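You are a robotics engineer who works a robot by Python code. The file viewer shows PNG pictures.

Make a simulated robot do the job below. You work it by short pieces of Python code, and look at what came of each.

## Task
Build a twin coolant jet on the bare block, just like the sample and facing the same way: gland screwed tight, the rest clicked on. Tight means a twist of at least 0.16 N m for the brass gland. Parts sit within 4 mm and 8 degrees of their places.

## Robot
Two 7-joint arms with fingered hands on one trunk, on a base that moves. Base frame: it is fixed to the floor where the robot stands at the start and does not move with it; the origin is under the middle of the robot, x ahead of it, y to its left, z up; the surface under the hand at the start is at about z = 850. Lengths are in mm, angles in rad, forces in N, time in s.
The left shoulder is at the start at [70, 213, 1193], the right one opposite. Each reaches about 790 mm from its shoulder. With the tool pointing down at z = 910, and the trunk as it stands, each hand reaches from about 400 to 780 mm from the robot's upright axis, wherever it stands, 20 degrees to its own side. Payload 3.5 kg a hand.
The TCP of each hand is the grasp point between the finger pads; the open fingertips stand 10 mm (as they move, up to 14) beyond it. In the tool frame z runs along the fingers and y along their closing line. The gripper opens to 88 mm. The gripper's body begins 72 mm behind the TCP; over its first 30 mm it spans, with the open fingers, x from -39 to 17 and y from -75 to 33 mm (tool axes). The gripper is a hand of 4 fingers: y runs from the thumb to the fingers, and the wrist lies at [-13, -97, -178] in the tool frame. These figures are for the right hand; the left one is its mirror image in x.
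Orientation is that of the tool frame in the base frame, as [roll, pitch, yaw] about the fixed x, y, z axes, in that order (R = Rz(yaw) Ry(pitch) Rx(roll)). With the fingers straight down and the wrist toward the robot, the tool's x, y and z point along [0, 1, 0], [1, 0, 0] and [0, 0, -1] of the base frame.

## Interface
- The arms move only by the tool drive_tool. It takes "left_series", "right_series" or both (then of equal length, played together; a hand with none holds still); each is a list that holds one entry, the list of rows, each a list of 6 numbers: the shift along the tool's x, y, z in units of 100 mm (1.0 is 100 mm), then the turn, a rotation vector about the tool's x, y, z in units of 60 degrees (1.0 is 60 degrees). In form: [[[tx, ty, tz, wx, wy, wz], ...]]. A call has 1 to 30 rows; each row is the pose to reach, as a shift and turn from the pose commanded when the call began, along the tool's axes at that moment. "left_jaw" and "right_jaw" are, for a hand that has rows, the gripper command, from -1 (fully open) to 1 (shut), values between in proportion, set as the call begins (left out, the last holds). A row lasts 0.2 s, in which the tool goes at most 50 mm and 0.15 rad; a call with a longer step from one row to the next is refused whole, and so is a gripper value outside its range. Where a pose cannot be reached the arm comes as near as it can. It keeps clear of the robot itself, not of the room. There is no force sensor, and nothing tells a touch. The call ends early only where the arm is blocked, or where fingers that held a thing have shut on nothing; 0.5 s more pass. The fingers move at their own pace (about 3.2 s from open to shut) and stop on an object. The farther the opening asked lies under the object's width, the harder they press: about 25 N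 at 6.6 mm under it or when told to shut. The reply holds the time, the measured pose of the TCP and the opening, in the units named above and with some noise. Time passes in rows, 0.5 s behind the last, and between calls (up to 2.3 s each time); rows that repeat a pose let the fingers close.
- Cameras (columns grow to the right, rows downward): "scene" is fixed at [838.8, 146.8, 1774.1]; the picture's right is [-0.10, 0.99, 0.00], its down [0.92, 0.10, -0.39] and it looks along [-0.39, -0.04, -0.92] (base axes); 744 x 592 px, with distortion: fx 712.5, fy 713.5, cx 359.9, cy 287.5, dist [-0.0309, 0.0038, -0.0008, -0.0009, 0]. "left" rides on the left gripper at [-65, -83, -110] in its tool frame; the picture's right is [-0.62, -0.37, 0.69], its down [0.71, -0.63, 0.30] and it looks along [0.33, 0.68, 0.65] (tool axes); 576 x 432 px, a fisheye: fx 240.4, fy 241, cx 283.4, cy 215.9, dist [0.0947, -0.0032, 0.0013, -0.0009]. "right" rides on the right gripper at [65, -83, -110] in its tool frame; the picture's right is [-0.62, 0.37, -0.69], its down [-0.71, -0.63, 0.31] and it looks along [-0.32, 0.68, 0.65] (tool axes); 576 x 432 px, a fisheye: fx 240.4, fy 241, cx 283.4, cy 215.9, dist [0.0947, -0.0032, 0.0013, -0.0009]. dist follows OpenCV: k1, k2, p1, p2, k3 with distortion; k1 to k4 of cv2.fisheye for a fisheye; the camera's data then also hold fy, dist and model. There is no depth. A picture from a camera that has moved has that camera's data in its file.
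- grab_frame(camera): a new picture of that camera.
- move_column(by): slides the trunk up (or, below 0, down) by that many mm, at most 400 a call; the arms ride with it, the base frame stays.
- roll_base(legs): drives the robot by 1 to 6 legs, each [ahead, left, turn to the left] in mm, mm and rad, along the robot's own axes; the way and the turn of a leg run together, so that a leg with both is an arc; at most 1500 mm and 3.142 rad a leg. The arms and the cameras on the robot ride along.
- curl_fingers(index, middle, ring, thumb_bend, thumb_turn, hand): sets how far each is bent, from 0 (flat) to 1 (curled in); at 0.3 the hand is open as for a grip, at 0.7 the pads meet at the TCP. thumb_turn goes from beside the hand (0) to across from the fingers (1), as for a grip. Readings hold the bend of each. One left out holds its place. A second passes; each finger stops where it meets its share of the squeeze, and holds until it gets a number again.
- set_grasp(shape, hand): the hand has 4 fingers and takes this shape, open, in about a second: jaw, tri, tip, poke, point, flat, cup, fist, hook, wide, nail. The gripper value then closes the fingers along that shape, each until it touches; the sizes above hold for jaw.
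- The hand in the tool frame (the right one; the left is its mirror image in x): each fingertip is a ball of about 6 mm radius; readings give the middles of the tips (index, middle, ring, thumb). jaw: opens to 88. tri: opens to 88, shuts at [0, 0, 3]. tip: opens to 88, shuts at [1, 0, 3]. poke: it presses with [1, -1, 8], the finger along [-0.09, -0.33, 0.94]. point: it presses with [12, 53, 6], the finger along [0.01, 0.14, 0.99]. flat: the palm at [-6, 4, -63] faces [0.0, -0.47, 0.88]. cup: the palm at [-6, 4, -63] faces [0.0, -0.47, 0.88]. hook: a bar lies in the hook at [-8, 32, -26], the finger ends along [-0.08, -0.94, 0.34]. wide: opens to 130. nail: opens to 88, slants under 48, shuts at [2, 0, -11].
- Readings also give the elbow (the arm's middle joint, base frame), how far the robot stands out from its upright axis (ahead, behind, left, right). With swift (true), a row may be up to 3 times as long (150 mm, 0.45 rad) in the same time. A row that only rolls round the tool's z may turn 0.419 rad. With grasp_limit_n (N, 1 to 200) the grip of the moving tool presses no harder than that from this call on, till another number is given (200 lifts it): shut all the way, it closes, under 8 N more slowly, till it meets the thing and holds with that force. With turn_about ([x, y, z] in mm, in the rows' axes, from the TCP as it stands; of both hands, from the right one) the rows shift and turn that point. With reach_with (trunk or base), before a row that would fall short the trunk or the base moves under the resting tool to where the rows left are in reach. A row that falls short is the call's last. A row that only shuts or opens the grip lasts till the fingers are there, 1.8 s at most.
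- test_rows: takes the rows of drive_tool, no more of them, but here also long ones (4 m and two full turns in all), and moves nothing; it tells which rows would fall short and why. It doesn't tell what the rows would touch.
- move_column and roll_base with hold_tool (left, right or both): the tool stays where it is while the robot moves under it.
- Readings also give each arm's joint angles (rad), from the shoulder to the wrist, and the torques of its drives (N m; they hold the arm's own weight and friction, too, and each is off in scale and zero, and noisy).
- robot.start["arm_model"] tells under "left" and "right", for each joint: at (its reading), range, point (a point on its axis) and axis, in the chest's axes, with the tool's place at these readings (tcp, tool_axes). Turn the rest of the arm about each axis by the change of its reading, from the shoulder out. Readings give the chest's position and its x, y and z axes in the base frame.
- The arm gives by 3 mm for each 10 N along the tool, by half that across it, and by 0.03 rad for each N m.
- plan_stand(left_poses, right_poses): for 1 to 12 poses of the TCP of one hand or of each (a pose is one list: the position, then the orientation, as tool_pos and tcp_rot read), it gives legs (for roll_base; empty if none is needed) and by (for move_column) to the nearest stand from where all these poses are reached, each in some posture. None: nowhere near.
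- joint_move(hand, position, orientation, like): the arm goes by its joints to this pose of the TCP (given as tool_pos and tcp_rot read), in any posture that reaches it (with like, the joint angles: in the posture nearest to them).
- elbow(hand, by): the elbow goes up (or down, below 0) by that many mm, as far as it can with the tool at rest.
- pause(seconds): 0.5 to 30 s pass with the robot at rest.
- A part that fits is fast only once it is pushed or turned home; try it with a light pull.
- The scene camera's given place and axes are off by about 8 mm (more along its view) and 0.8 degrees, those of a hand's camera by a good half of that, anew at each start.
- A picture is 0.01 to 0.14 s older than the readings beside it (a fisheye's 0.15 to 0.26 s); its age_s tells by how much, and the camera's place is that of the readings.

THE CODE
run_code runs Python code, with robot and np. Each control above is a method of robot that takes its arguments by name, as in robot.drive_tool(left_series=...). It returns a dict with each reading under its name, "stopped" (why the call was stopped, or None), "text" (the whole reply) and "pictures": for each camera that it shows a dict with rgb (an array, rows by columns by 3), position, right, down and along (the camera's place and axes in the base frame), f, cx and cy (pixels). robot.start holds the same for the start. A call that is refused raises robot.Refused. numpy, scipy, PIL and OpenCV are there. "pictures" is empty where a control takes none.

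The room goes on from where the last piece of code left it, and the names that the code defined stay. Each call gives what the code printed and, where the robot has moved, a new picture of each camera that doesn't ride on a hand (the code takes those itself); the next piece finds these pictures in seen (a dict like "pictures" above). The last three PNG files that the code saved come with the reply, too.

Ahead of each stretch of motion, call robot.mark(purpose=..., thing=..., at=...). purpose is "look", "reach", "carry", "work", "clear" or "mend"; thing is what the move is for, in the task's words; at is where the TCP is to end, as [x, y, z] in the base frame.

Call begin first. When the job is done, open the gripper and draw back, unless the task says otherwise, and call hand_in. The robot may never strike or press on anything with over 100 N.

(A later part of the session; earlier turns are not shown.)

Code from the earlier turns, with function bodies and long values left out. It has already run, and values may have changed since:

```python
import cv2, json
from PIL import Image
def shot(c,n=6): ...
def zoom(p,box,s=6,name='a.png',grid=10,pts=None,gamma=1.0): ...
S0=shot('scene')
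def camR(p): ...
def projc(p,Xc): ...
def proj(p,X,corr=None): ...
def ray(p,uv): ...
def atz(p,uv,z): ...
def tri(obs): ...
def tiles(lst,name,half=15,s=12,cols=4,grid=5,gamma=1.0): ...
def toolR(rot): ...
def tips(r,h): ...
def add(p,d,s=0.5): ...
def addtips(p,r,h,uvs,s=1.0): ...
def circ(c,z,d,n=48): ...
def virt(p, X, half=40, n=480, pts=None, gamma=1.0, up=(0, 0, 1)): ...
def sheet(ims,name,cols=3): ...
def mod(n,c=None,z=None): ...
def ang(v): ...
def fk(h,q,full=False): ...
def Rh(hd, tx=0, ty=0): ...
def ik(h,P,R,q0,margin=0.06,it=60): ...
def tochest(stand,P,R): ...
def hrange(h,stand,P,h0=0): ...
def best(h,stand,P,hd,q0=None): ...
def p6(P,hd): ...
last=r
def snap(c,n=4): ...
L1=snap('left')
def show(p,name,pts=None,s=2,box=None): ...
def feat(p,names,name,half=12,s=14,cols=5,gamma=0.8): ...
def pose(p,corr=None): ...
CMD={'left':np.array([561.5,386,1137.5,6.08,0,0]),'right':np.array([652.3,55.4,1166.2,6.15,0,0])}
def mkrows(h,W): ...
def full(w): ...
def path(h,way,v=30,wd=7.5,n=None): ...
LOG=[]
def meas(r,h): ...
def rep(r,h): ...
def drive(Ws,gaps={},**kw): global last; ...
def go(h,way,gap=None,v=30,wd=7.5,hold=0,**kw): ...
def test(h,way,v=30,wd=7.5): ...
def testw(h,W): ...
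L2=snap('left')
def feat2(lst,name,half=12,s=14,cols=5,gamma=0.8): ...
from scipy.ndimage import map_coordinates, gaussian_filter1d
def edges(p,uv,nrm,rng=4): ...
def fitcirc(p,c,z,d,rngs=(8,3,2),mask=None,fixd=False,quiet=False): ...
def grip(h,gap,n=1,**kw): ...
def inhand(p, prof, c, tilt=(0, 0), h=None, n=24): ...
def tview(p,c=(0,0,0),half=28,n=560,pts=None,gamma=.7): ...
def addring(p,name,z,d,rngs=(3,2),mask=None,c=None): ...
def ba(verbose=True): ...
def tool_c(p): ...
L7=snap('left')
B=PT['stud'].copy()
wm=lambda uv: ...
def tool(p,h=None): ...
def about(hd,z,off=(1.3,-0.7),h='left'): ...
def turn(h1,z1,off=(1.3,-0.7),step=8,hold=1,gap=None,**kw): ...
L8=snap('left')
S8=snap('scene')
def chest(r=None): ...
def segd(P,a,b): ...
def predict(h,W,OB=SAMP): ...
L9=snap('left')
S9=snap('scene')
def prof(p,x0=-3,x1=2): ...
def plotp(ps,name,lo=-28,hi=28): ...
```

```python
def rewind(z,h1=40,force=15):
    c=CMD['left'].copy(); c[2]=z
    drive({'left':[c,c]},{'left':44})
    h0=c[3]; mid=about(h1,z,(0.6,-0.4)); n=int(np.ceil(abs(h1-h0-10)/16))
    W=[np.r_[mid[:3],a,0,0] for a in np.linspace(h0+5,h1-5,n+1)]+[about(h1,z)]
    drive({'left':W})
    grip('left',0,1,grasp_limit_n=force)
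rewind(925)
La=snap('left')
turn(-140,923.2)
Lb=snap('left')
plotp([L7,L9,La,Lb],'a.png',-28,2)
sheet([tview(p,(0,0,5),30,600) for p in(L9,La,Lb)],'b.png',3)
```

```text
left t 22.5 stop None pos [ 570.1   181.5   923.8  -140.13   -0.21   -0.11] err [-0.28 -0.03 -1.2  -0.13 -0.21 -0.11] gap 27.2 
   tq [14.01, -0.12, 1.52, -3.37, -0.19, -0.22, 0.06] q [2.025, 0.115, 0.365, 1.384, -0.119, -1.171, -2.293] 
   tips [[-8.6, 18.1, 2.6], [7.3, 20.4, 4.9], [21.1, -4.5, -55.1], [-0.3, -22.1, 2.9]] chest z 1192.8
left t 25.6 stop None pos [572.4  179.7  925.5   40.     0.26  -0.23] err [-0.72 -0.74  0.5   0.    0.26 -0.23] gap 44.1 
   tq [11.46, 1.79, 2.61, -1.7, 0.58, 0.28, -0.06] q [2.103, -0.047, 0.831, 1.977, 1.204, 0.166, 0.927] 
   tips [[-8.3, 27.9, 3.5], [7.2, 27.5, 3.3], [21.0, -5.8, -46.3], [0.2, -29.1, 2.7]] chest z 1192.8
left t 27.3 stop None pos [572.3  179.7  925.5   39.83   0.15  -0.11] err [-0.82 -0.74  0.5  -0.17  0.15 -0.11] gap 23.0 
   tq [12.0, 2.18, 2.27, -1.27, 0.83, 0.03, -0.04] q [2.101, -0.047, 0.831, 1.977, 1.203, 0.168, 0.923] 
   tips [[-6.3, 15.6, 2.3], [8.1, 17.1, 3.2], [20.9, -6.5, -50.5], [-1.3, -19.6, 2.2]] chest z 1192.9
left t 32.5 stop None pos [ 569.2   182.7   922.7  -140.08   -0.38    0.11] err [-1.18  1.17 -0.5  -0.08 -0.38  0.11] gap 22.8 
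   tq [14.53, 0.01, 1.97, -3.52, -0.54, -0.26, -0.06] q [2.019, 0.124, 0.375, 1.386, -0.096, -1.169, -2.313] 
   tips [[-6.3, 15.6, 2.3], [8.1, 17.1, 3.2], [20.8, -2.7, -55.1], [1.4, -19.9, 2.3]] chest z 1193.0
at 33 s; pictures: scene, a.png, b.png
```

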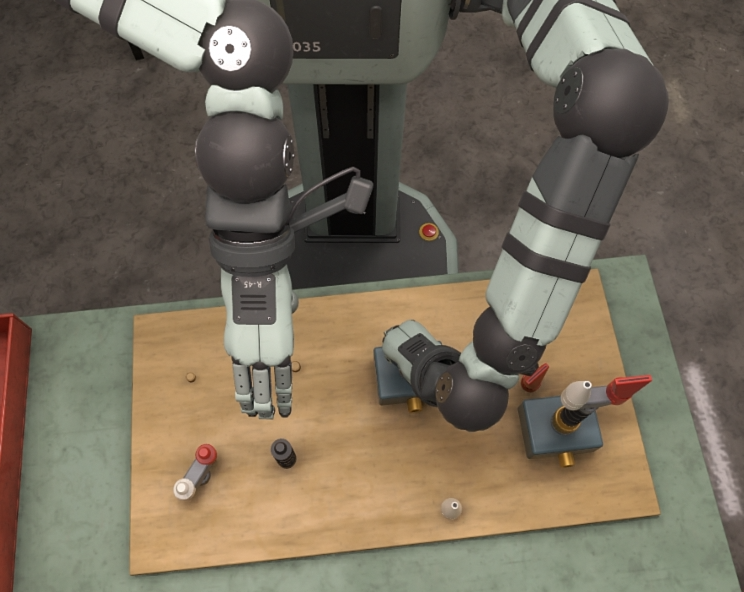

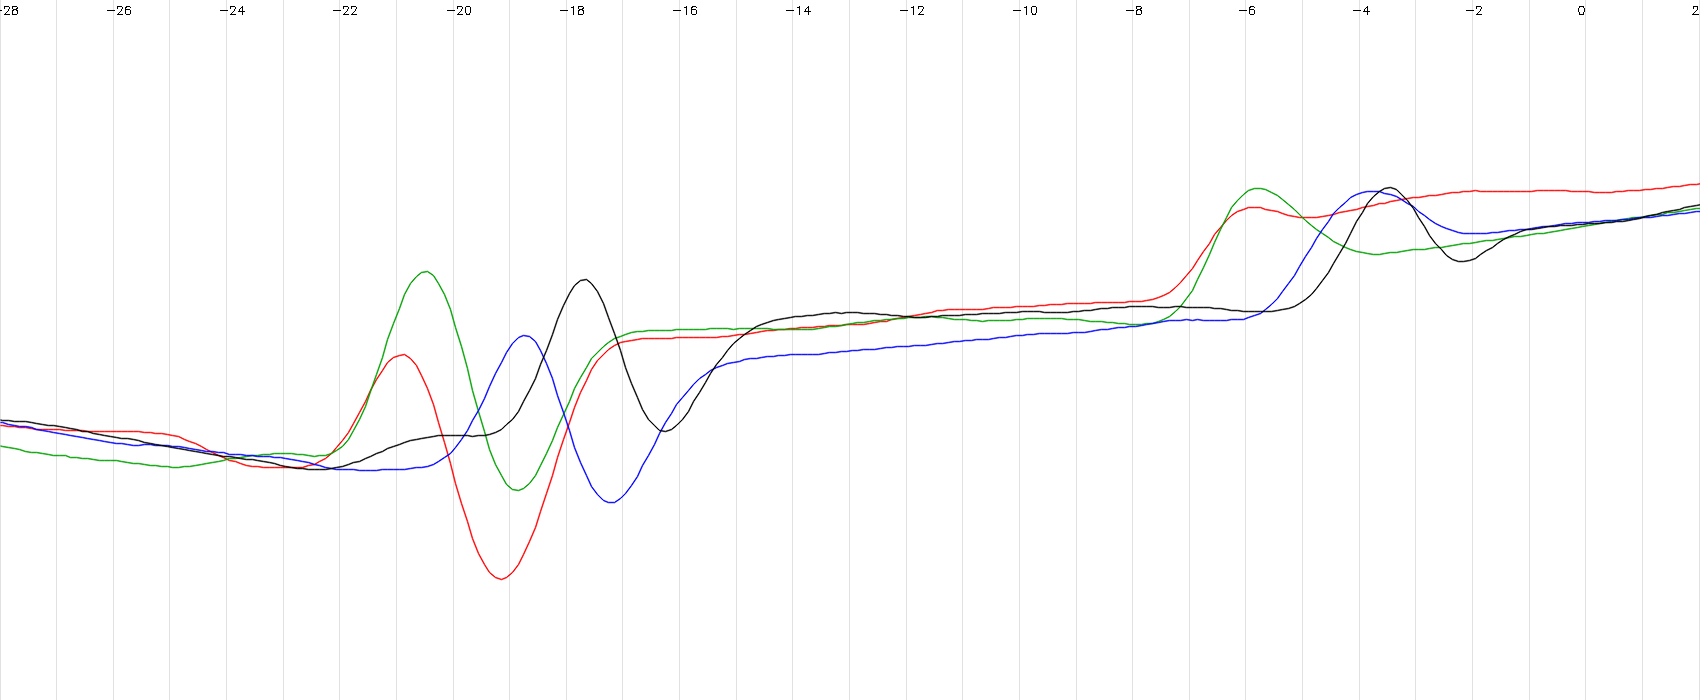

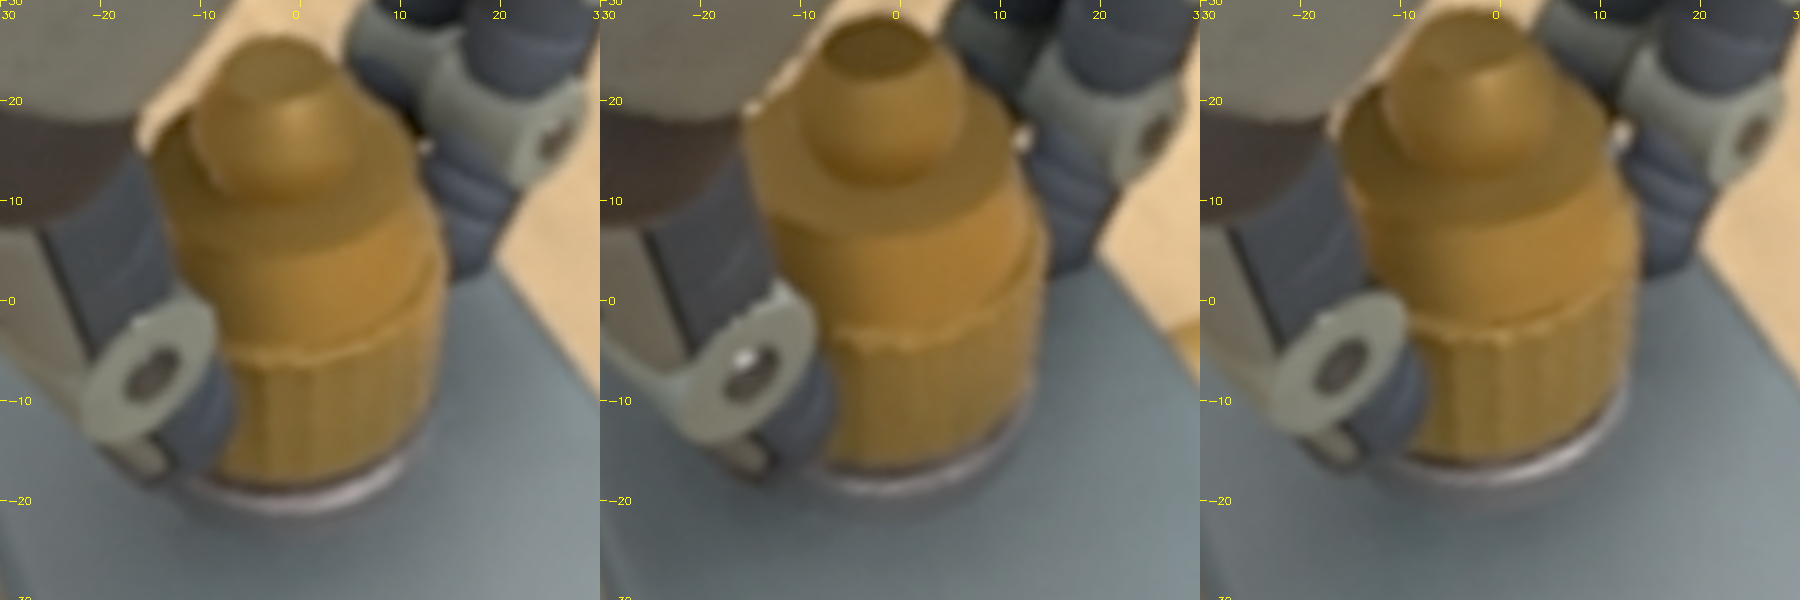

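```python
def zprof(p,c,r=15,z0=895,z1=940,span=14):
    o,_=pose(p); a0=np.arctan2(o[1]-c[1],o[0]-c[0]); A=a0+np.radians(np.linspace(-span,span,15)); Z=np.arange(z0,z1,.1)
    P=np.array([[c[0]+r*np.cos(a),c[1]+r*np.sin(a),z] for z in Z for a in A]); uv=proj(p,P)
    v=np.stack([map_coordinates(p['rgb'][...,k].astype(float),[uv[:,1],uv[:,0]],order=3) for k in range(3)],-1).reshape(len(Z),15,3).mean(1)
    return Z,v
from scipy.signal import find_peaks
def gapm(p,c):
    Z,v=zprof(p,c); out=[]
    y=-gaussian_filter1d(v[:,2],6,order=2); k=np.argmax(y*(Z<916)*(Z>902)); zw=Z[k]
    y=-gaussian_filter1d(v[:,0],6,order=2); k=np.argmax(y*(Z>zw+14)*(Z<zw+27)); zl=Z[k]
    y=gaussian_filter1d((v[:,0]-v[:,2])/(v[:,0]+v[:,2]),5,order=1); zb=Z[np.argmax(y*(Z>zw-2)*(Z<zw+8))]
    return round(zw,1),round(zb-zw,1),round(zl-zw,1)
print('sample',gapm(L2,(619.6,376.3)))
for p in(L7,L8,L9,La,Lb): print(gapm(p,B))
```

```text
sample (np.float64(908.2), np.float64(1.4), np.float64(18.4))
(np.float64(906.2), np.float64(2.3), np.float64(22.7))
(np.float64(908.1), np.float64(2.5), np.float64(22.8))
(np.float64(910.1), np.float64(2.2), np.float64(21.4))
(np.float64(906.9), np.float64(2.5), np.float64(22.1))
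(np.float64(911.8), np.float64(1.9), np.float64(20.2))
at 33 s; pictures: none, as the robot has not moved
```

```python
Sb=snap('scene')
def shift(pa,pb,box):
    x0,y0,x1,y1=box; f=lambda p:(p['rgb'][y0:y1,x0:x1,0].astype(np.float32)-p['rgb'][y0:y1,x0:x1,2])/(p['rgb'][y0:y1,x0:x1].astype(np.float32).sum(2))
    M=np.eye(2,3,dtype=np.float32); cc,M=cv2.findTransformECC(f(pa),f(pb),M,cv2.MOTION_TRANSLATION); return M[:,2].round(2),round(cc,3)
s1=shift(S0,Sb,(368,385,392,412)); print(s1,shift(S0,S8,(430,380,456,408)),shift(S0,Sb,(120,560,145,585)))
if np.abs(s1[0]).max()<0.5:
    def rewind(z,h1=40,force=15):
        grip('left',44,1)
        h0=CMD['left'][3]; mid=about(h1,z,(0.6,-0.4)); n=int(np.ceil(abs(h1-h0-10)/16))
        W=[np.r_[mid[:3],a,0,0] for a in np.linspace(h0+5,h1-5,n+1)]+[about(h1,z)]
        drive({'left':W})
        grip('left',0,1,grasp_limit_n=force)
    rewind(924.3)
    Lc=snap('left')
    turn(-50,923.5,hold=0)
    if abs(last['left_joint torques'][6])<0.17: turn(-140,923)
    Ld=snap('left'); Sd=snap('scene')
    print(gapm(Lc,B),gapm(Ld,B),shift(S0,Sd,(368,385,392,412)))
    sheet([tview(p,(0,0,5),30,600) for p in(Lb,Lc,Ld)],'b.png',3)
sheet([zoom(p,(360,325,460,425),8,None) for p in(S0,Sb)],'a.png',2)
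```

```text
(array([0.17, 0.21], dtype=float32), 0.995) (array([-0.21,  0.03], dtype=float32), 0.996) (array([ 0.01, -0.03], dtype=float32), 1.0)
left t 34.0 stop None pos [ 569.4   182.8   922.8  -140.13   -0.32    0.  ] err [-0.98  1.27 -0.4  -0.13 -0.32  0.  ] gap 43.5 
   tq [14.26, 0.08, 2.15, -3.15, -0.4, -0.39, 0.02] q [2.019, 0.124, 0.375, 1.386, -0.096, -1.168, -2.313] 
   tips [[-7.7, 27.9, 3.2], [7.4, 28.3, 3.9], [21.0, -6.3, -46.8], [1.0, -28.8, 2.5]] chest z 1193.0
left t 37.1 stop None pos [570.7  181.9  924.6   40.23   0.15   0.06] err [-2.42  1.46  0.3   0.23  0.15  0.06] gap 43.9 
   tq [11.79, 2.46, 2.98, -1.3, 0.71, 0.18, 0.03] q [2.087, -0.03, 0.853, 1.976, 1.236, 0.171, 0.922] 
   tips [[-7.7, 27.9, 3.2], [7.4, 28.3, 3.9], [21.0, -6.3, -46.8], [1.0, -28.8, 2.5]] chest z 1193.0
left t 38.8 stop None pos [571.6  180.6  925.5   40.     0.32   0.11] err [-1.52  0.16  1.2   0.    0.32  0.11] gap 25.3 
   tq [11.84, 2.09, 2.78, -1.57, 0.47, 0.11, -0.03] q [2.086, -0.031, 0.852, 1.974, 1.234, 0.173, 0.918] 
   tips [[-7.6, 17.2, 2.6], [8.1, 16.9, 3.3], [20.6, -5.9, -51.0], [-0.2, -22.1, 1.4]] chest z 1193.0
left t 41.8 stop None pos [569.6  179.2  922.6  -50.29  -0.38  -0.06] err [-1.6  -0.41 -0.9  -0.29 -0.38 -0.06] gap 23.6 
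   tq [10.0, -1.32, 3.2, -0.29, -0.35, -0.55, 0.0] q [2.119, 0.581, 0.614, 2.037, 0.206, 0.063, -1.237] 
   tips [[-7.6, 17.2, 2.6], [8.1, 16.9, 3.3], [20.8, -4.0, -55.0], [-0.6, -20.1, 2.8]] chest z 1192.3
left t 44.8 stop None pos [ 569.7   180.3   923.5  -140.19   -0.38    0.  ] err [-0.68 -1.23  0.5  -0.19 -0.38  0.  ] gap 22.5 
   tq [12.96, -0.02, 1.23, -2.23, -0.01, -0.66, 0.05] q [2.018, 0.127, 0.391, 1.386, -0.066, -1.169, -2.328] 
   tips [[-7.0, 15.7, 2.6], [6.6, 16.8, 2.6], [20.8, -4.0, -55.0], [0.0, -19.4, 2.0]] chest z 1192.1
(np.float64(909.0), np.float64(1.8), np.float64(20.7)) (np.float64(909.9), np.float64(1.7), np.float64(20.1)) (array([0.17, 0.15], dtype=float32), 0.995)
at 45 s; pictures: scene, b.png, a.png
```

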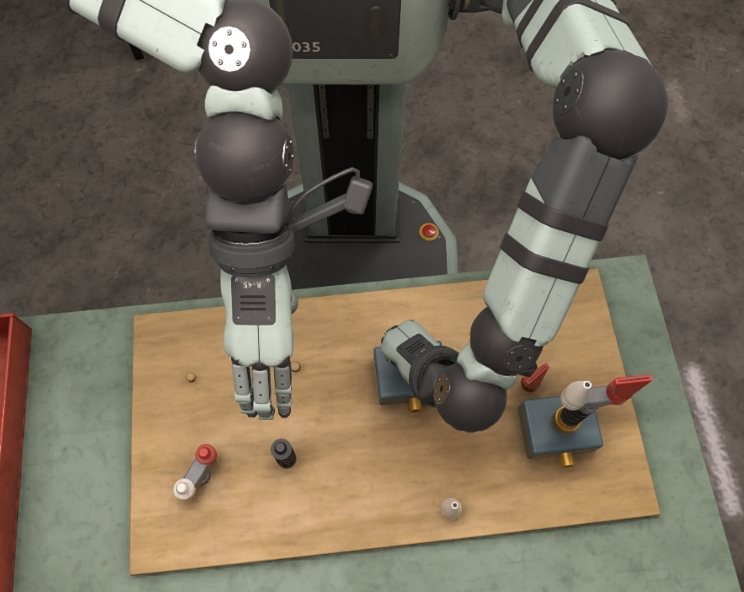

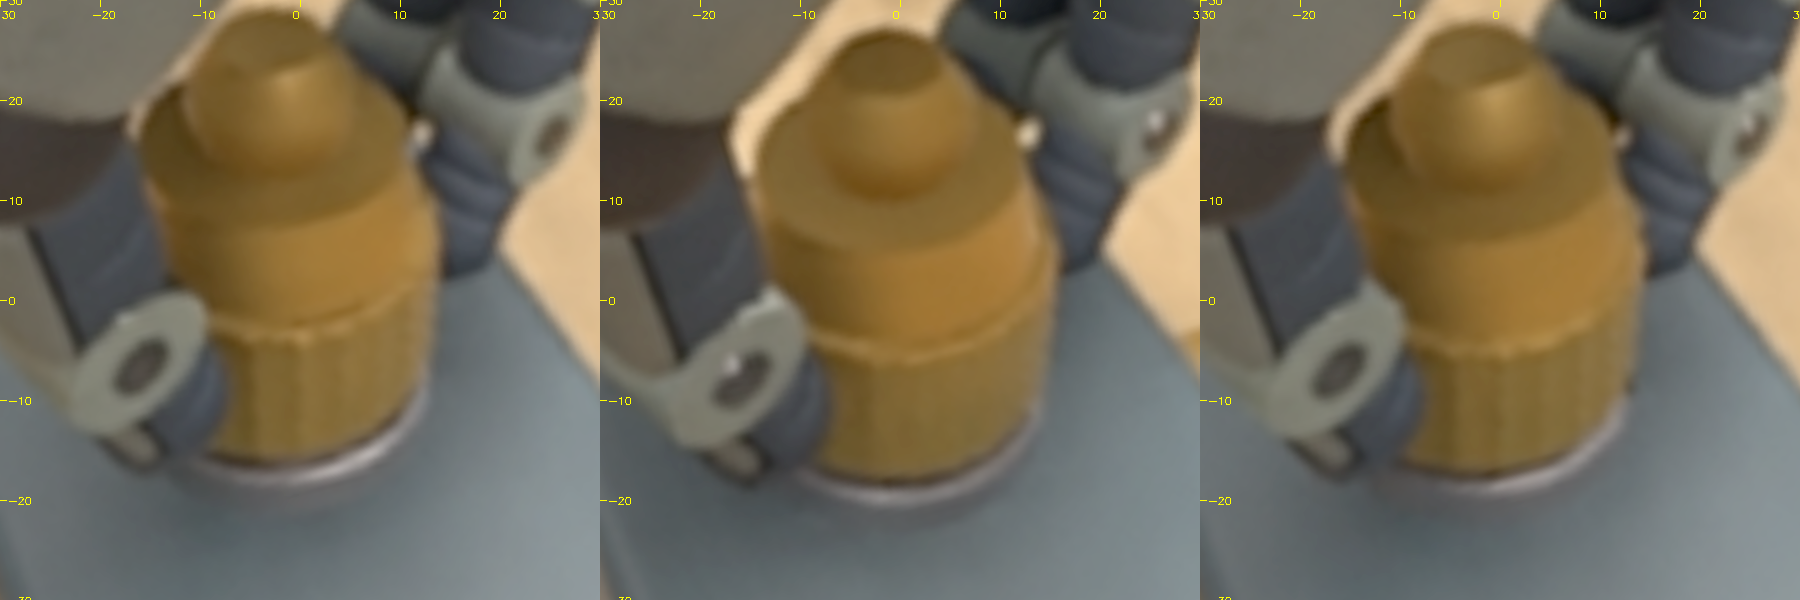

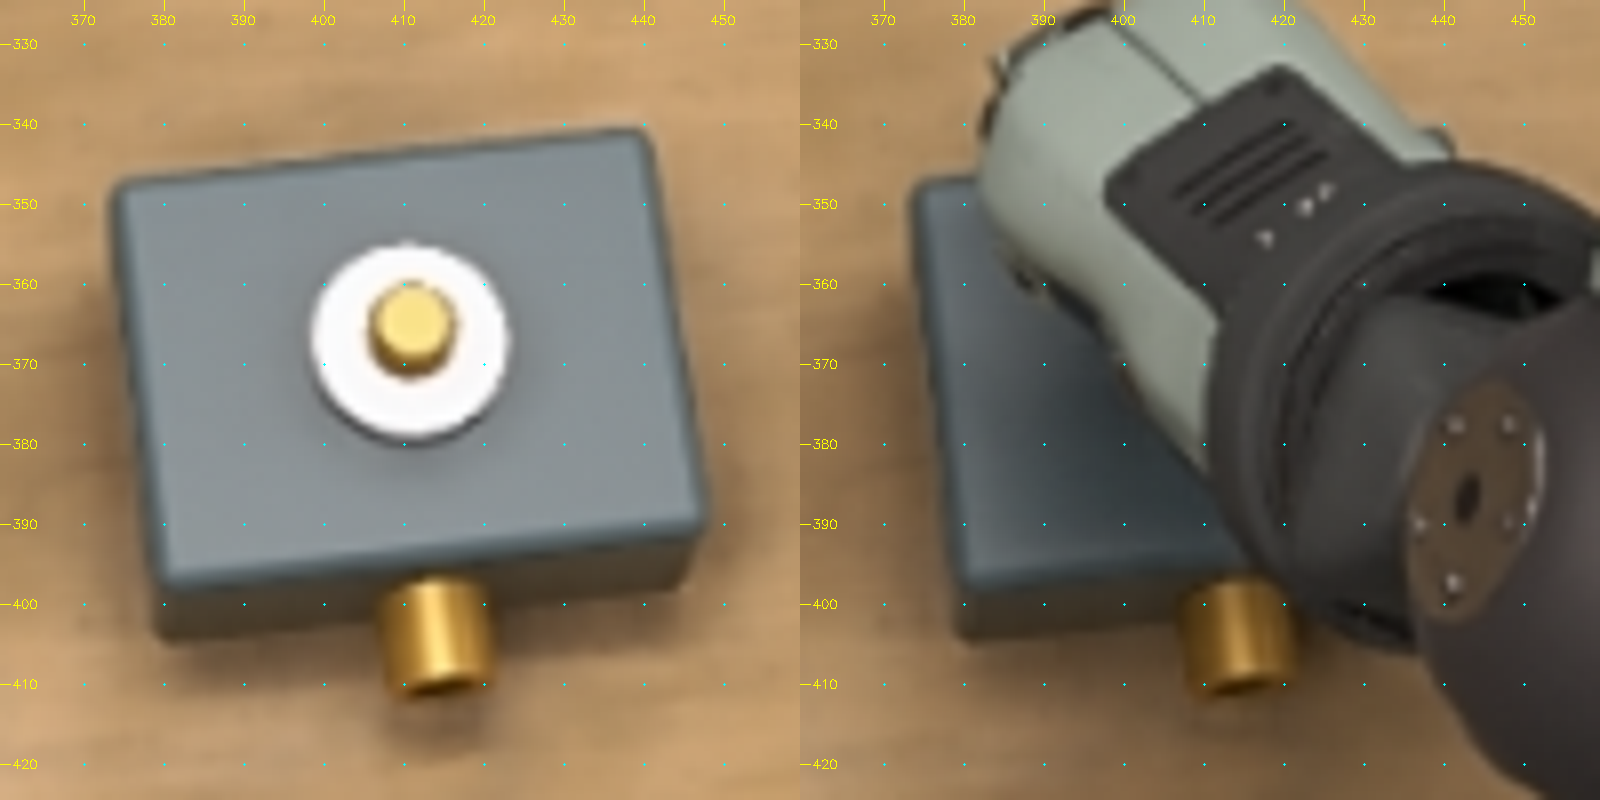

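```python
def blockmoved(p):
    out=[]
    for box in[(368,385,392,412),(430,380,456,408)]:
        try:
            s,cc=shift(S0,p,box)
            if cc>0.97: out.append(np.abs(s).max())
        except Exception: pass
    return min(out) if out else None
rewind(923.3)
seq=[snap('left')]
for a,z in[(-5,923),(-50,922.8),(-95,922.5),(-140,922.3)]:
    turn(a,z,hold=0); seq.append(snap('left')); bm=blockmoved(snap('scene',2)); print('block',bm,gapm(seq[-1],B))
    if abs(last['left_joint torques'][6])>0.17 or last['stopped'] or bm is None or bm>0.7: break
sheet([tview(p,(0,0,5),30,600) for p in seq],'b.png',3)
```

```text
left t 46.4 stop None pos [ 569.7   182.    922.9  -140.08   -0.38    0.  ] err [-0.68  0.47 -0.1  -0.08 -0.38  0.  ] gap 44.1 
   tq [14.45, -0.11, 2.22, -2.91, -0.39, -0.35, 0.01] q [2.016, 0.129, 0.391, 1.384, -0.066, -1.169, -2.328] 
   tips [[-6.9, 28.2, 3.9], [8.0, 27.8, 3.2], [20.7, -5.7, -48.2], [0.5, -27.9, 2.4]] chest z 1192.1
left t 49.5 stop None pos [570.6  179.5  924.4   39.83   0.32   0.06] err [-2.52 -0.94  1.1  -0.17  0.32  0.06] gap 44.0 
   tq [11.36, 2.78, 2.39, -1.58, 0.52, 0.32, -0.05] q [2.108, -0.054, 0.822, 1.977, 1.192, 0.157, 0.925] 
   tips [[-6.9, 28.2, 3.9], [8.0, 27.8, 3.2], [20.7, -5.7, -48.2], [0.5, -27.9, 2.4]] chest z 1192.4
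left t 51.2 stop None pos [571.4  179.5  924.2   39.72   0.26   0.11] err [-1.72 -0.94  0.9  -0.28  0.26  0.11] gap 24.0 
   tq [11.88, 2.28, 2.61, -1.8, 0.66, 0.18, -0.03] q [2.108, -0.054, 0.822, 1.976, 1.19, 0.159, 0.923] 
   tips [[-7.3, 16.1, 2.7], [7.1, 18.0, 3.2], [20.6, -5.7, -50.7], [-1.0, -18.8, 2.2]] chest z 1192.4
left t 53.6 stop None pos [571.7  179.8  923.2   -5.09  -0.09  -0.11] err [-0.63  0.17  0.2  -0.09 -0.09 -0.11] gap 22.9 
   tq [11.59, -0.5, 3.96, -2.18, -0.33, 0.6, 0.07] q [2.168, 0.284, 0.688, 2.166, 0.653, 0.503, -0.094] 
   tips [[-8.1, 16.2, 2.8], [6.6, 16.6, 3.1], [20.6, -4.0, -54.7], [-1.0, -18.8, 2.2]] chest z 1191.5
block 0.05 (np.float64(906.1), np.float64(1.9), np.float64(20.4))
left t 55.4 stop None pos [570.3  179.2  923.   -49.89   0.21  -0.17] err [-0.9  -0.41  0.2   0.11  0.21 -0.17] gap 22.4 
   tq [10.73, -1.66, 3.83, 0.23, -0.8, -0.52, 0.06] q [2.142, 0.541, 0.571, 2.035, 0.169, 0.063, -1.206] 
   tips [[-8.1, 16.2, 2.8], [6.6, 16.6, 3.1], [20.6, -4.0, -54.7], [-1.9, -18.6, 1.6]] chest z 1191.6
block 0.17 (np.float64(908.8), np.float64(2.6), np.float64(20.6))
left t 57.0 stop None pos [569.8  180.2  923.3  -94.93  -0.26   0.  ] err [-0.59 -0.2   0.8   0.07 -0.26  0.  ] gap 22.1 
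   tq [11.9, -1.93, 3.25, -1.38, -0.89, -0.43, 0.01] q [2.087, 0.417, 0.492, 1.717, -0.005, -0.614, -1.803] 
   tips [[-6.8, 16.0, 3.0], [7.8, 16.7, 2.9], [20.6, -4.0, -54.7], [-1.1, -19.6, 2.2]] chest z 1191.6
block 0.13 (np.float64(909.4), np.float64(1.9), np.float64(19.6))
left t 58.7 stop None pos [ 568.9   181.2   924.3  -139.85   -0.26    0.17] err [-1.48 -0.33  2.    0.15 -0.26  0.17] gap 22.1 
   tq [14.4, 0.03, 2.98, -3.36, -0.94, -0.26, -0.1] q [2.023, 0.112, 0.351, 1.386, -0.157, -1.162, -2.267] 
   tips [[-7.3, 15.8, 2.5], [7.8, 16.7, 2.9], [20.6, -4.0, -54.7], [-0.7, -20.0, 1.6]] chest z 1192.0
block 0.21 (np.float64(908.8), np.float64(1.7), np.float64(19.8))
at 59 s; pictures: scene, b.png
```

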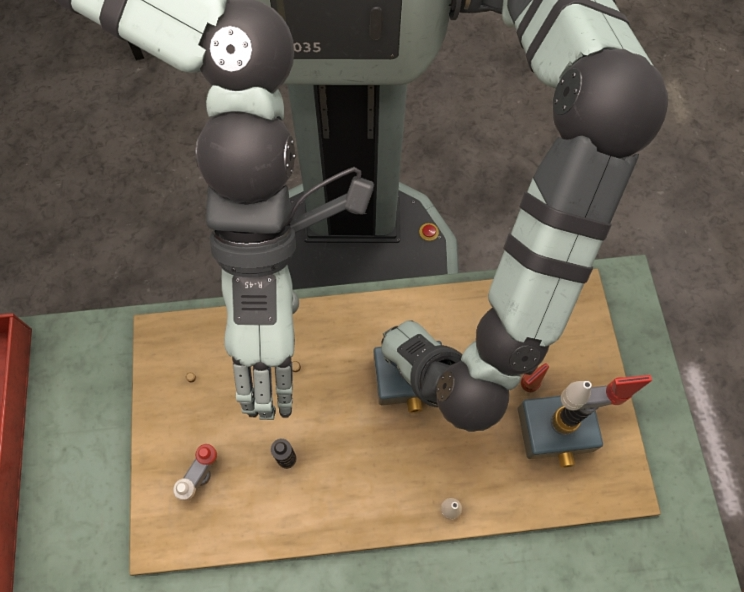

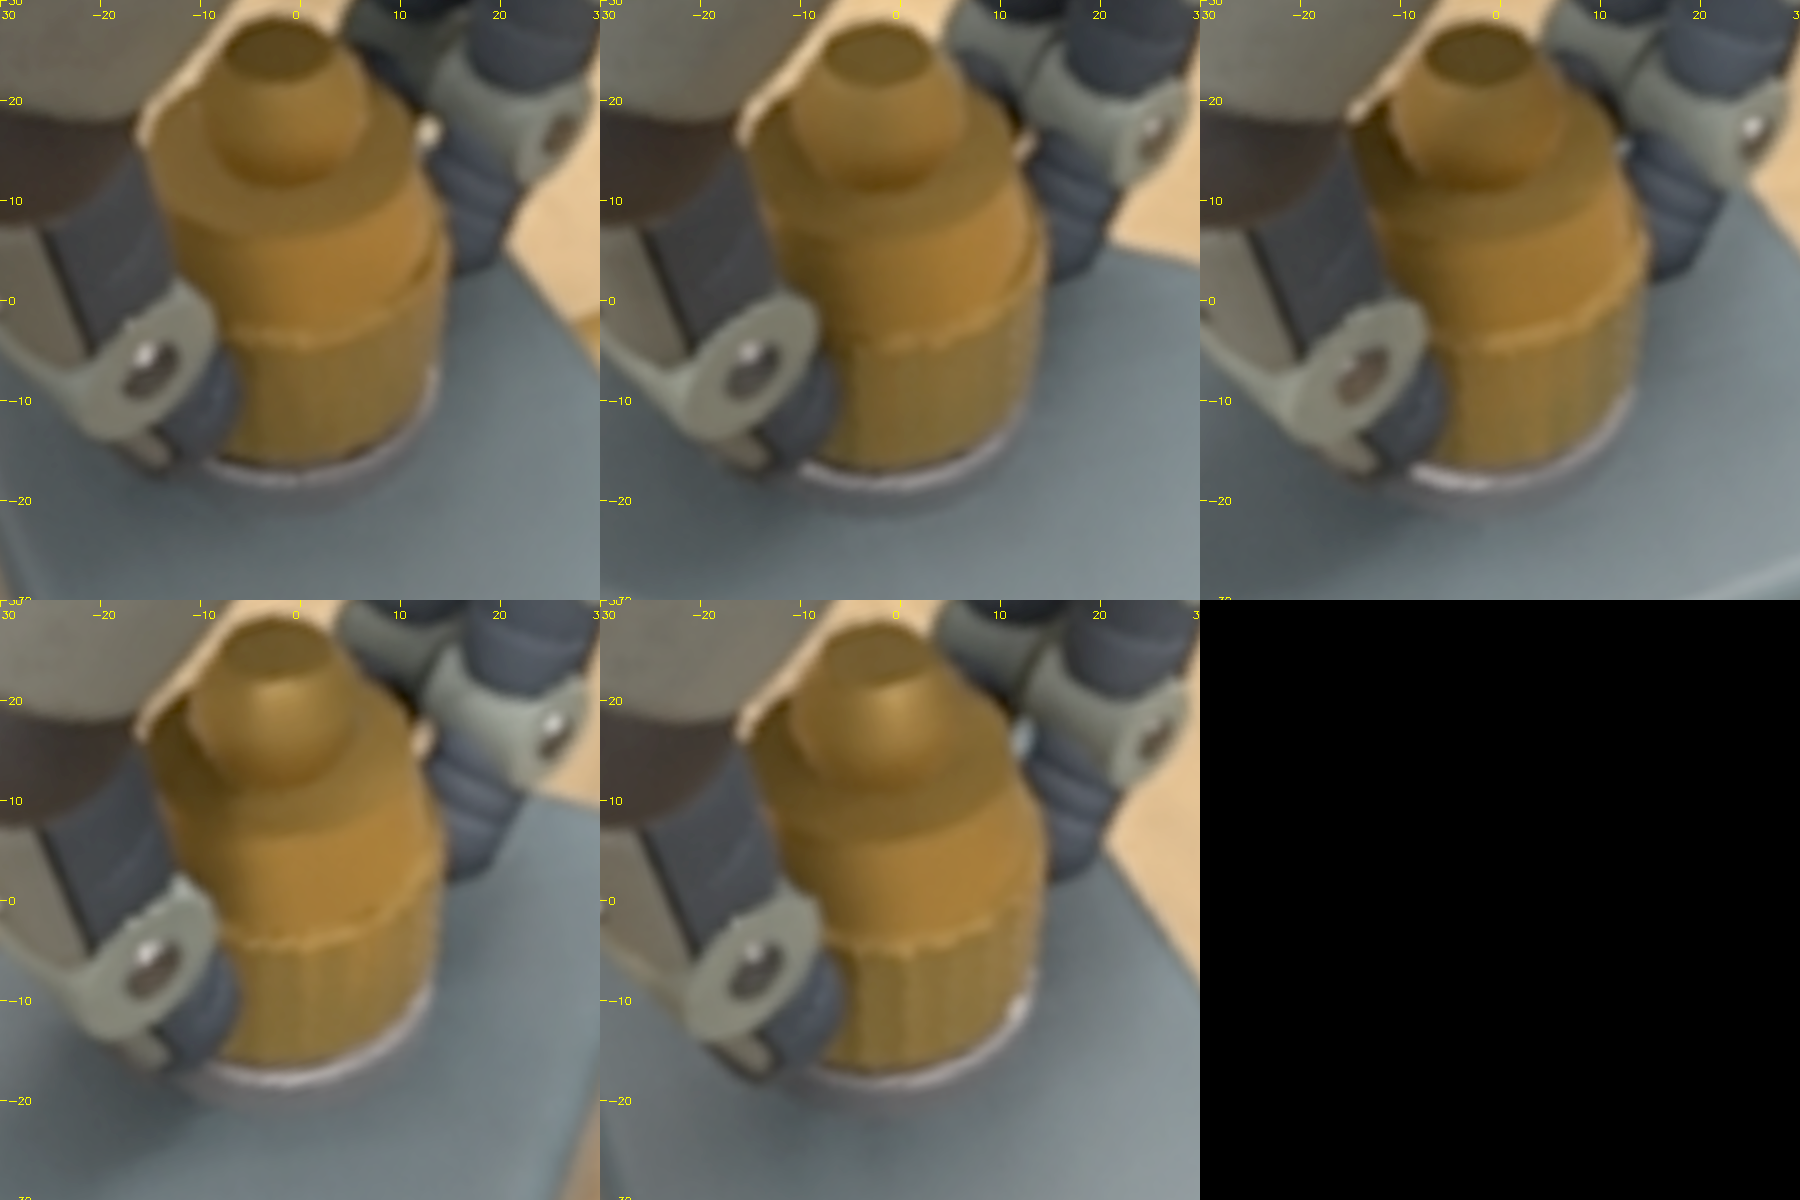

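```python
SIG=np.array([.4,.4,.35,.35,.15,.15,.045])
def wrench(h,r,base):
    q=r[h+'_joint angles'];p,R,ax,pt=fk(h,q,True); c,Rc=chest(r)
    J=np.c_[np.cross(ax,(p-pt)/1000)@Rc.T,ax@Rc.T]; d=np.array(r[h+'_joint torques'])-base
    A=np.vstack([J/SIG[:,None],np.diag([1/10,1/10,1/20,1/.15,1/.15,1/1.])]); w=np.linalg.lstsq(A,np.r_[d/SIG,np.zeros(6)],rcond=None)[0]
    return w.round(2),np.sqrt(np.diag(np.linalg.inv(A.T@A))).round(2)
b140=np.mean([[14.45,-0.11,2.22,-2.91,-0.39,-0.35,0.01],[14.26,0.08,2.15,-3.15,-0.4,-0.39,0.02]],0)
for h,c,r in LOG:
    if c[3]==-140: print(r['t'],wrench('left',r,b140))
turn(-165,922.2,hold=0,step=6)
Le=snap('left');Se=snap('scene'); print('block',blockmoved(Se),gapm(Le,B))
sheet([tview(p,(0,0,5),30,700) for p in (seq[-1],Le)],'b.png',2)
```

```text
21.7 (array([-0.53,  1.68, -6.08, -0.02,  0.04, -0.08]), array([0.84, 0.67, 0.84, 0.13, 0.14, 0.1 ]))
22.5 (array([ 0.72,  0.73, -1.29,  0.05,  0.03,  0.03]), array([0.84, 0.67, 0.84, 0.13, 0.14, 0.1 ]))
32.5 (array([ 1.01,  0.19, -0.01, -0.02,  0.02, -0.07]), array([0.84, 0.68, 0.84, 0.13, 0.14, 0.1 ]))
34.0 (array([ 0.08,  0.11, -0.02, -0.01,  0.01,  0.01]), array([0.84, 0.68, 0.84, 0.13, 0.14, 0.1 ]))
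44.8 (array([-1.84,  1.49, -2.21,  0.01,  0.02, -0.04]), array([0.84, 0.68, 0.84, 0.13, 0.14, 0.1 ]))
46.4 (array([-0.08, -0.11,  0.02,  0.01, -0.01, -0.01]), array([0.84, 0.68, 0.84, 0.13, 0.14, 0.1 ]))
58.7 (array([ 0.68, -1.7 ,  0.49, -0.1 ,  0.02, -0.05]), array([0.84, 0.67, 0.84, 0.13, 0.14, 0.1 ]))
left t 60.1 stop None pos [ 569.1   181.7   924.1  -164.89   -0.21    0.06] err [-1.63 -0.36  1.9   0.11 -0.21  0.06] gap 21.2 
   tq [13.31, -0.33, 1.62, -3.47, -0.73, -0.18, -0.11] q [2.005, -0.082, 0.213, 1.262, -0.283, -1.349, -2.513] 
   tips [[-7.3, 15.8, 2.5], [7.8, 16.7, 2.9], [20.6, -4.0, -54.7], [-0.7, -20.0, 1.6]] chest z 1192.1
block 0.21 (np.float64(910.5), np.float64(1.6), np.float64(19.3))
at 60 s; pictures: scene, b.png
```

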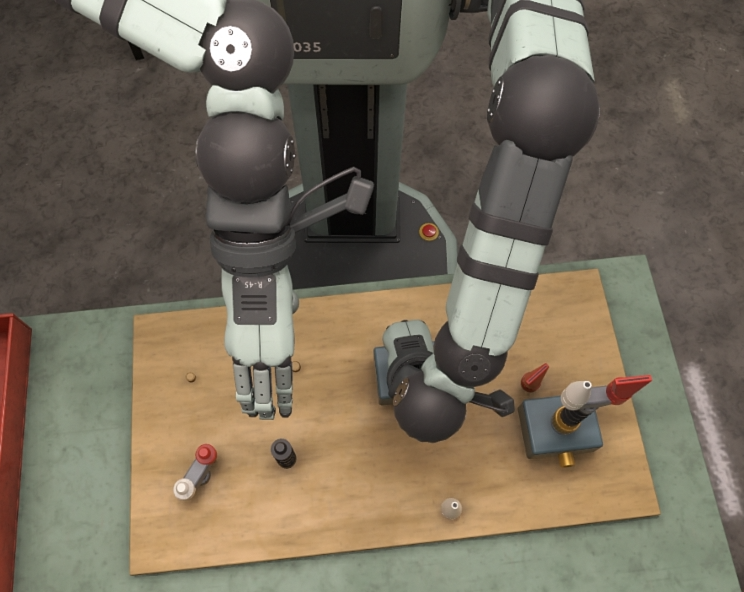

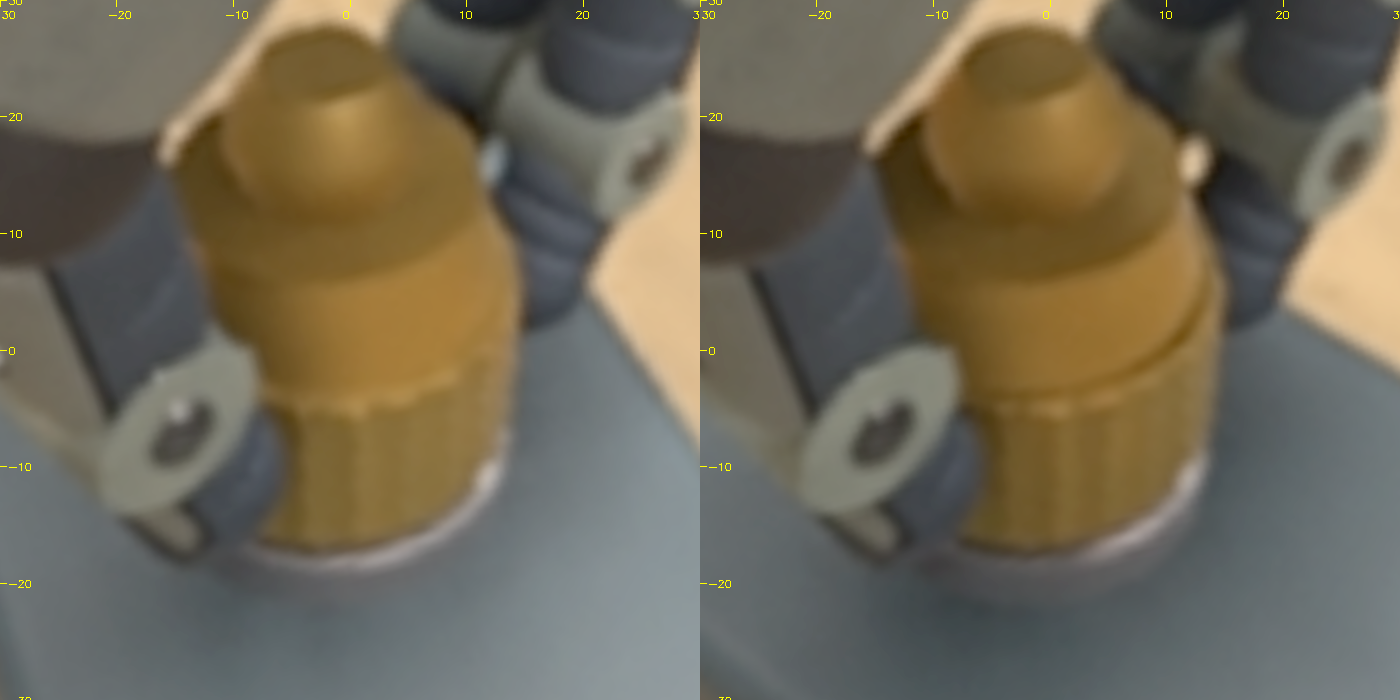

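```python
rewind(922.8)
seq=[snap('left')]
for a,z in[(10,922.6),(-20,922.5),(-50,922.3),(-80,922.2),(-110,922.1),(-140,922)]:
    turn(a,z,hold=0); seq.append(snap('left')); bm=blockmoved(snap('scene',2)); print('block',bm,gapm(seq[-1],B))
    tp=np.array(last['left_fingertips']); tw=(tp[0,0]+tp[1,0])/2-tp[3,0]
    if abs(last['left_joint torques'][6])>0.17 or last['stopped'] or bm is None or bm>0.7 or abs(tw)>3.5: break
sheet([tview(p,(0,0,5),30,480) for p in seq],'b.png',4)
```

```text
left t 62.3 stop None pos [ 570.4   181.5   923.2  -164.89   -0.21    0.06] err [-0.33 -0.56  1.    0.11 -0.21  0.06] gap 44.3 
   tq [14.32, 1.54, 1.01, -3.26, -0.28, -0.36, 0.0] q [2.002, -0.08, 0.213, 1.258, -0.283, -1.349, -2.513] 
   tips [[-8.2, 27.8, 4.1], [6.9, 27.4, 3.4], [20.9, -6.4, -47.3], [0.2, -28.7, 3.2]] chest z 1192.5
left t 65.8 stop None pos [572.4  180.4  923.9   39.89   0.15  -0.4 ] err [-0.72 -0.04  1.1  -0.11  0.15 -0.4 ] gap 44.3 
   tq [11.51, 1.7, 2.48, -1.48, 0.61, 0.32, -0.02] q [2.107, -0.056, 0.822, 1.979, 1.194, 0.164, 0.935] 
   tips [[-8.2, 27.8, 4.1], [6.9, 27.4, 3.4], [20.9, -6.4, -47.3], [0.2, -28.7, 3.2]] chest z 1192.4
left t 67.5 stop None pos [572.4  180.6  923.6   39.89   0.09  -0.34] err [-0.72  0.16  0.8  -0.11  0.09 -0.34] gap 21.9 
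   tq [11.25, 1.65, 2.59, -2.06, 0.59, 0.29, 0.02] q [2.107, -0.056, 0.82, 1.979, 1.192, 0.168, 0.932] 
   tips [[-8.2, 16.6, 2.8], [7.0, 16.8, 4.0], [20.8, -5.8, -50.7], [-0.2, -19.8, 3.0]] chest z 1192.4
left t 69.0 stop None pos [571.9  180.3  923.8    9.92   0.03   0.11] err [-0.76  0.48  1.2  -0.08  0.03  0.11] gap 20.5 
   tq [11.81, 0.97, 2.75, -0.66, 0.18, 0.21, -0.04] q [2.142, 0.154, 0.757, 2.138, 0.909, 0.464, 0.342] 
   tips [[-8.1, 16.9, 4.4], [7.0, 16.8, 4.0], [21.1, -4.1, -54.8], [-1.1, -20.5, 3.4]] chest z 1194.0
block 0.03 (np.float64(906.4), np.float64(1.8), np.float64(21.0))
left t 70.5 stop None pos [571.5  178.2  923.   -19.93  -0.03  -0.17] err [-0.46 -1.32  0.5   0.07 -0.03 -0.17] gap 20.9 
   tq [11.83, -0.23, 3.32, -1.59, -0.24, 0.23, -0.03] q [2.147, 0.433, 0.649, 2.154, 0.436, 0.443, -0.559] 
   tips [[-7.7, 15.8, 4.1], [7.0, 16.8, 4.0], [21.1, -4.1, -54.8], [0.3, -19.6, 3.0]] chest z 1194.0
block 0.04 (np.float64(905.8), np.float64(2.0), np.float64(19.3))
left t 71.9 stop None pos [570.3  179.   922.9  -50.29  -0.09  -0.23] err [-0.9  -0.61  0.6  -0.29 -0.09 -0.23] gap 21.7 
   tq [11.76, -0.64, 3.44, -1.08, -0.46, 0.0, -0.05] q [2.128, 0.56, 0.588, 2.033, 0.18, 0.061, -1.225] 
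   tips [[-7.4, 16.9, 3.7], [7.0, 16.8, 4.0], [21.1, -4.1, -54.8], [0.0, -20.3, 1.5]] chest z 1193.3
block 0.14 (np.float64(909.8), np.float64(2.1), np.float64(19.3))
left t 73.4 stop None pos [569.9  180.2  922.7  -79.86  -0.21  -0.29] err [-0.69  0.13  0.5   0.14 -0.21 -0.29] gap 22.2 
   tq [12.47, -0.7, 3.34, -1.03, -0.43, -0.31, 0.07] q [2.1, 0.497, 0.538, 1.831, 0.063, -0.394, -1.637] 
   tips [[-7.7, 16.2, 4.6], [7.0, 16.8, 4.0], [21.1, -4.1, -54.8], [1.6, -20.6, 1.9]] chest z 1193.3
block 0.2 (np.float64(910.6), np.float64(2.1), np.float64(18.9))
left t 74.8 stop None pos [ 568.9   181.4   923.5  -110.05   -0.26   -0.11] err [-1.39  0.63  1.4  -0.05 -0.26 -0.11] gap 21.7 
   tq [13.83, -0.94, 2.73, -2.95, -0.61, -0.17, -0.04] q [2.058, 0.332, 0.473, 1.593, -0.024, -0.826, -1.974] 
   tips [[-6.7, 16.2, 3.2], [7.8, 17.3, 3.8], [21.1, -4.1, -54.8], [0.2, -20.4, 3.4]] chest z 1193.2
block 0.17 (np.float64(909.8), np.float64(1.8), np.float64(19.0))
left t 76.0 stop None pos [ 569.3   181.8   922.4  -139.79   -0.26    0.06] err [-1.08  0.27  0.4   0.21 -0.26  0.06] gap 22.1 
   tq [14.37, 0.16, 1.95, -3.61, -0.56, -0.32, -0.06] q [2.019, 0.117, 0.361, 1.386, -0.133, -1.162, -2.285] 
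   tips [[-6.7, 16.2, 3.2], [7.8, 17.3, 3.8], [21.1, -4.1, -54.8], [0.2, -20.4, 3.4]] chest z 1193.2
block 0.12 (np.float64(909.5), np.float64(1.5), np.float64(19.0))
at 76 s; pictures: scene, b.png
```

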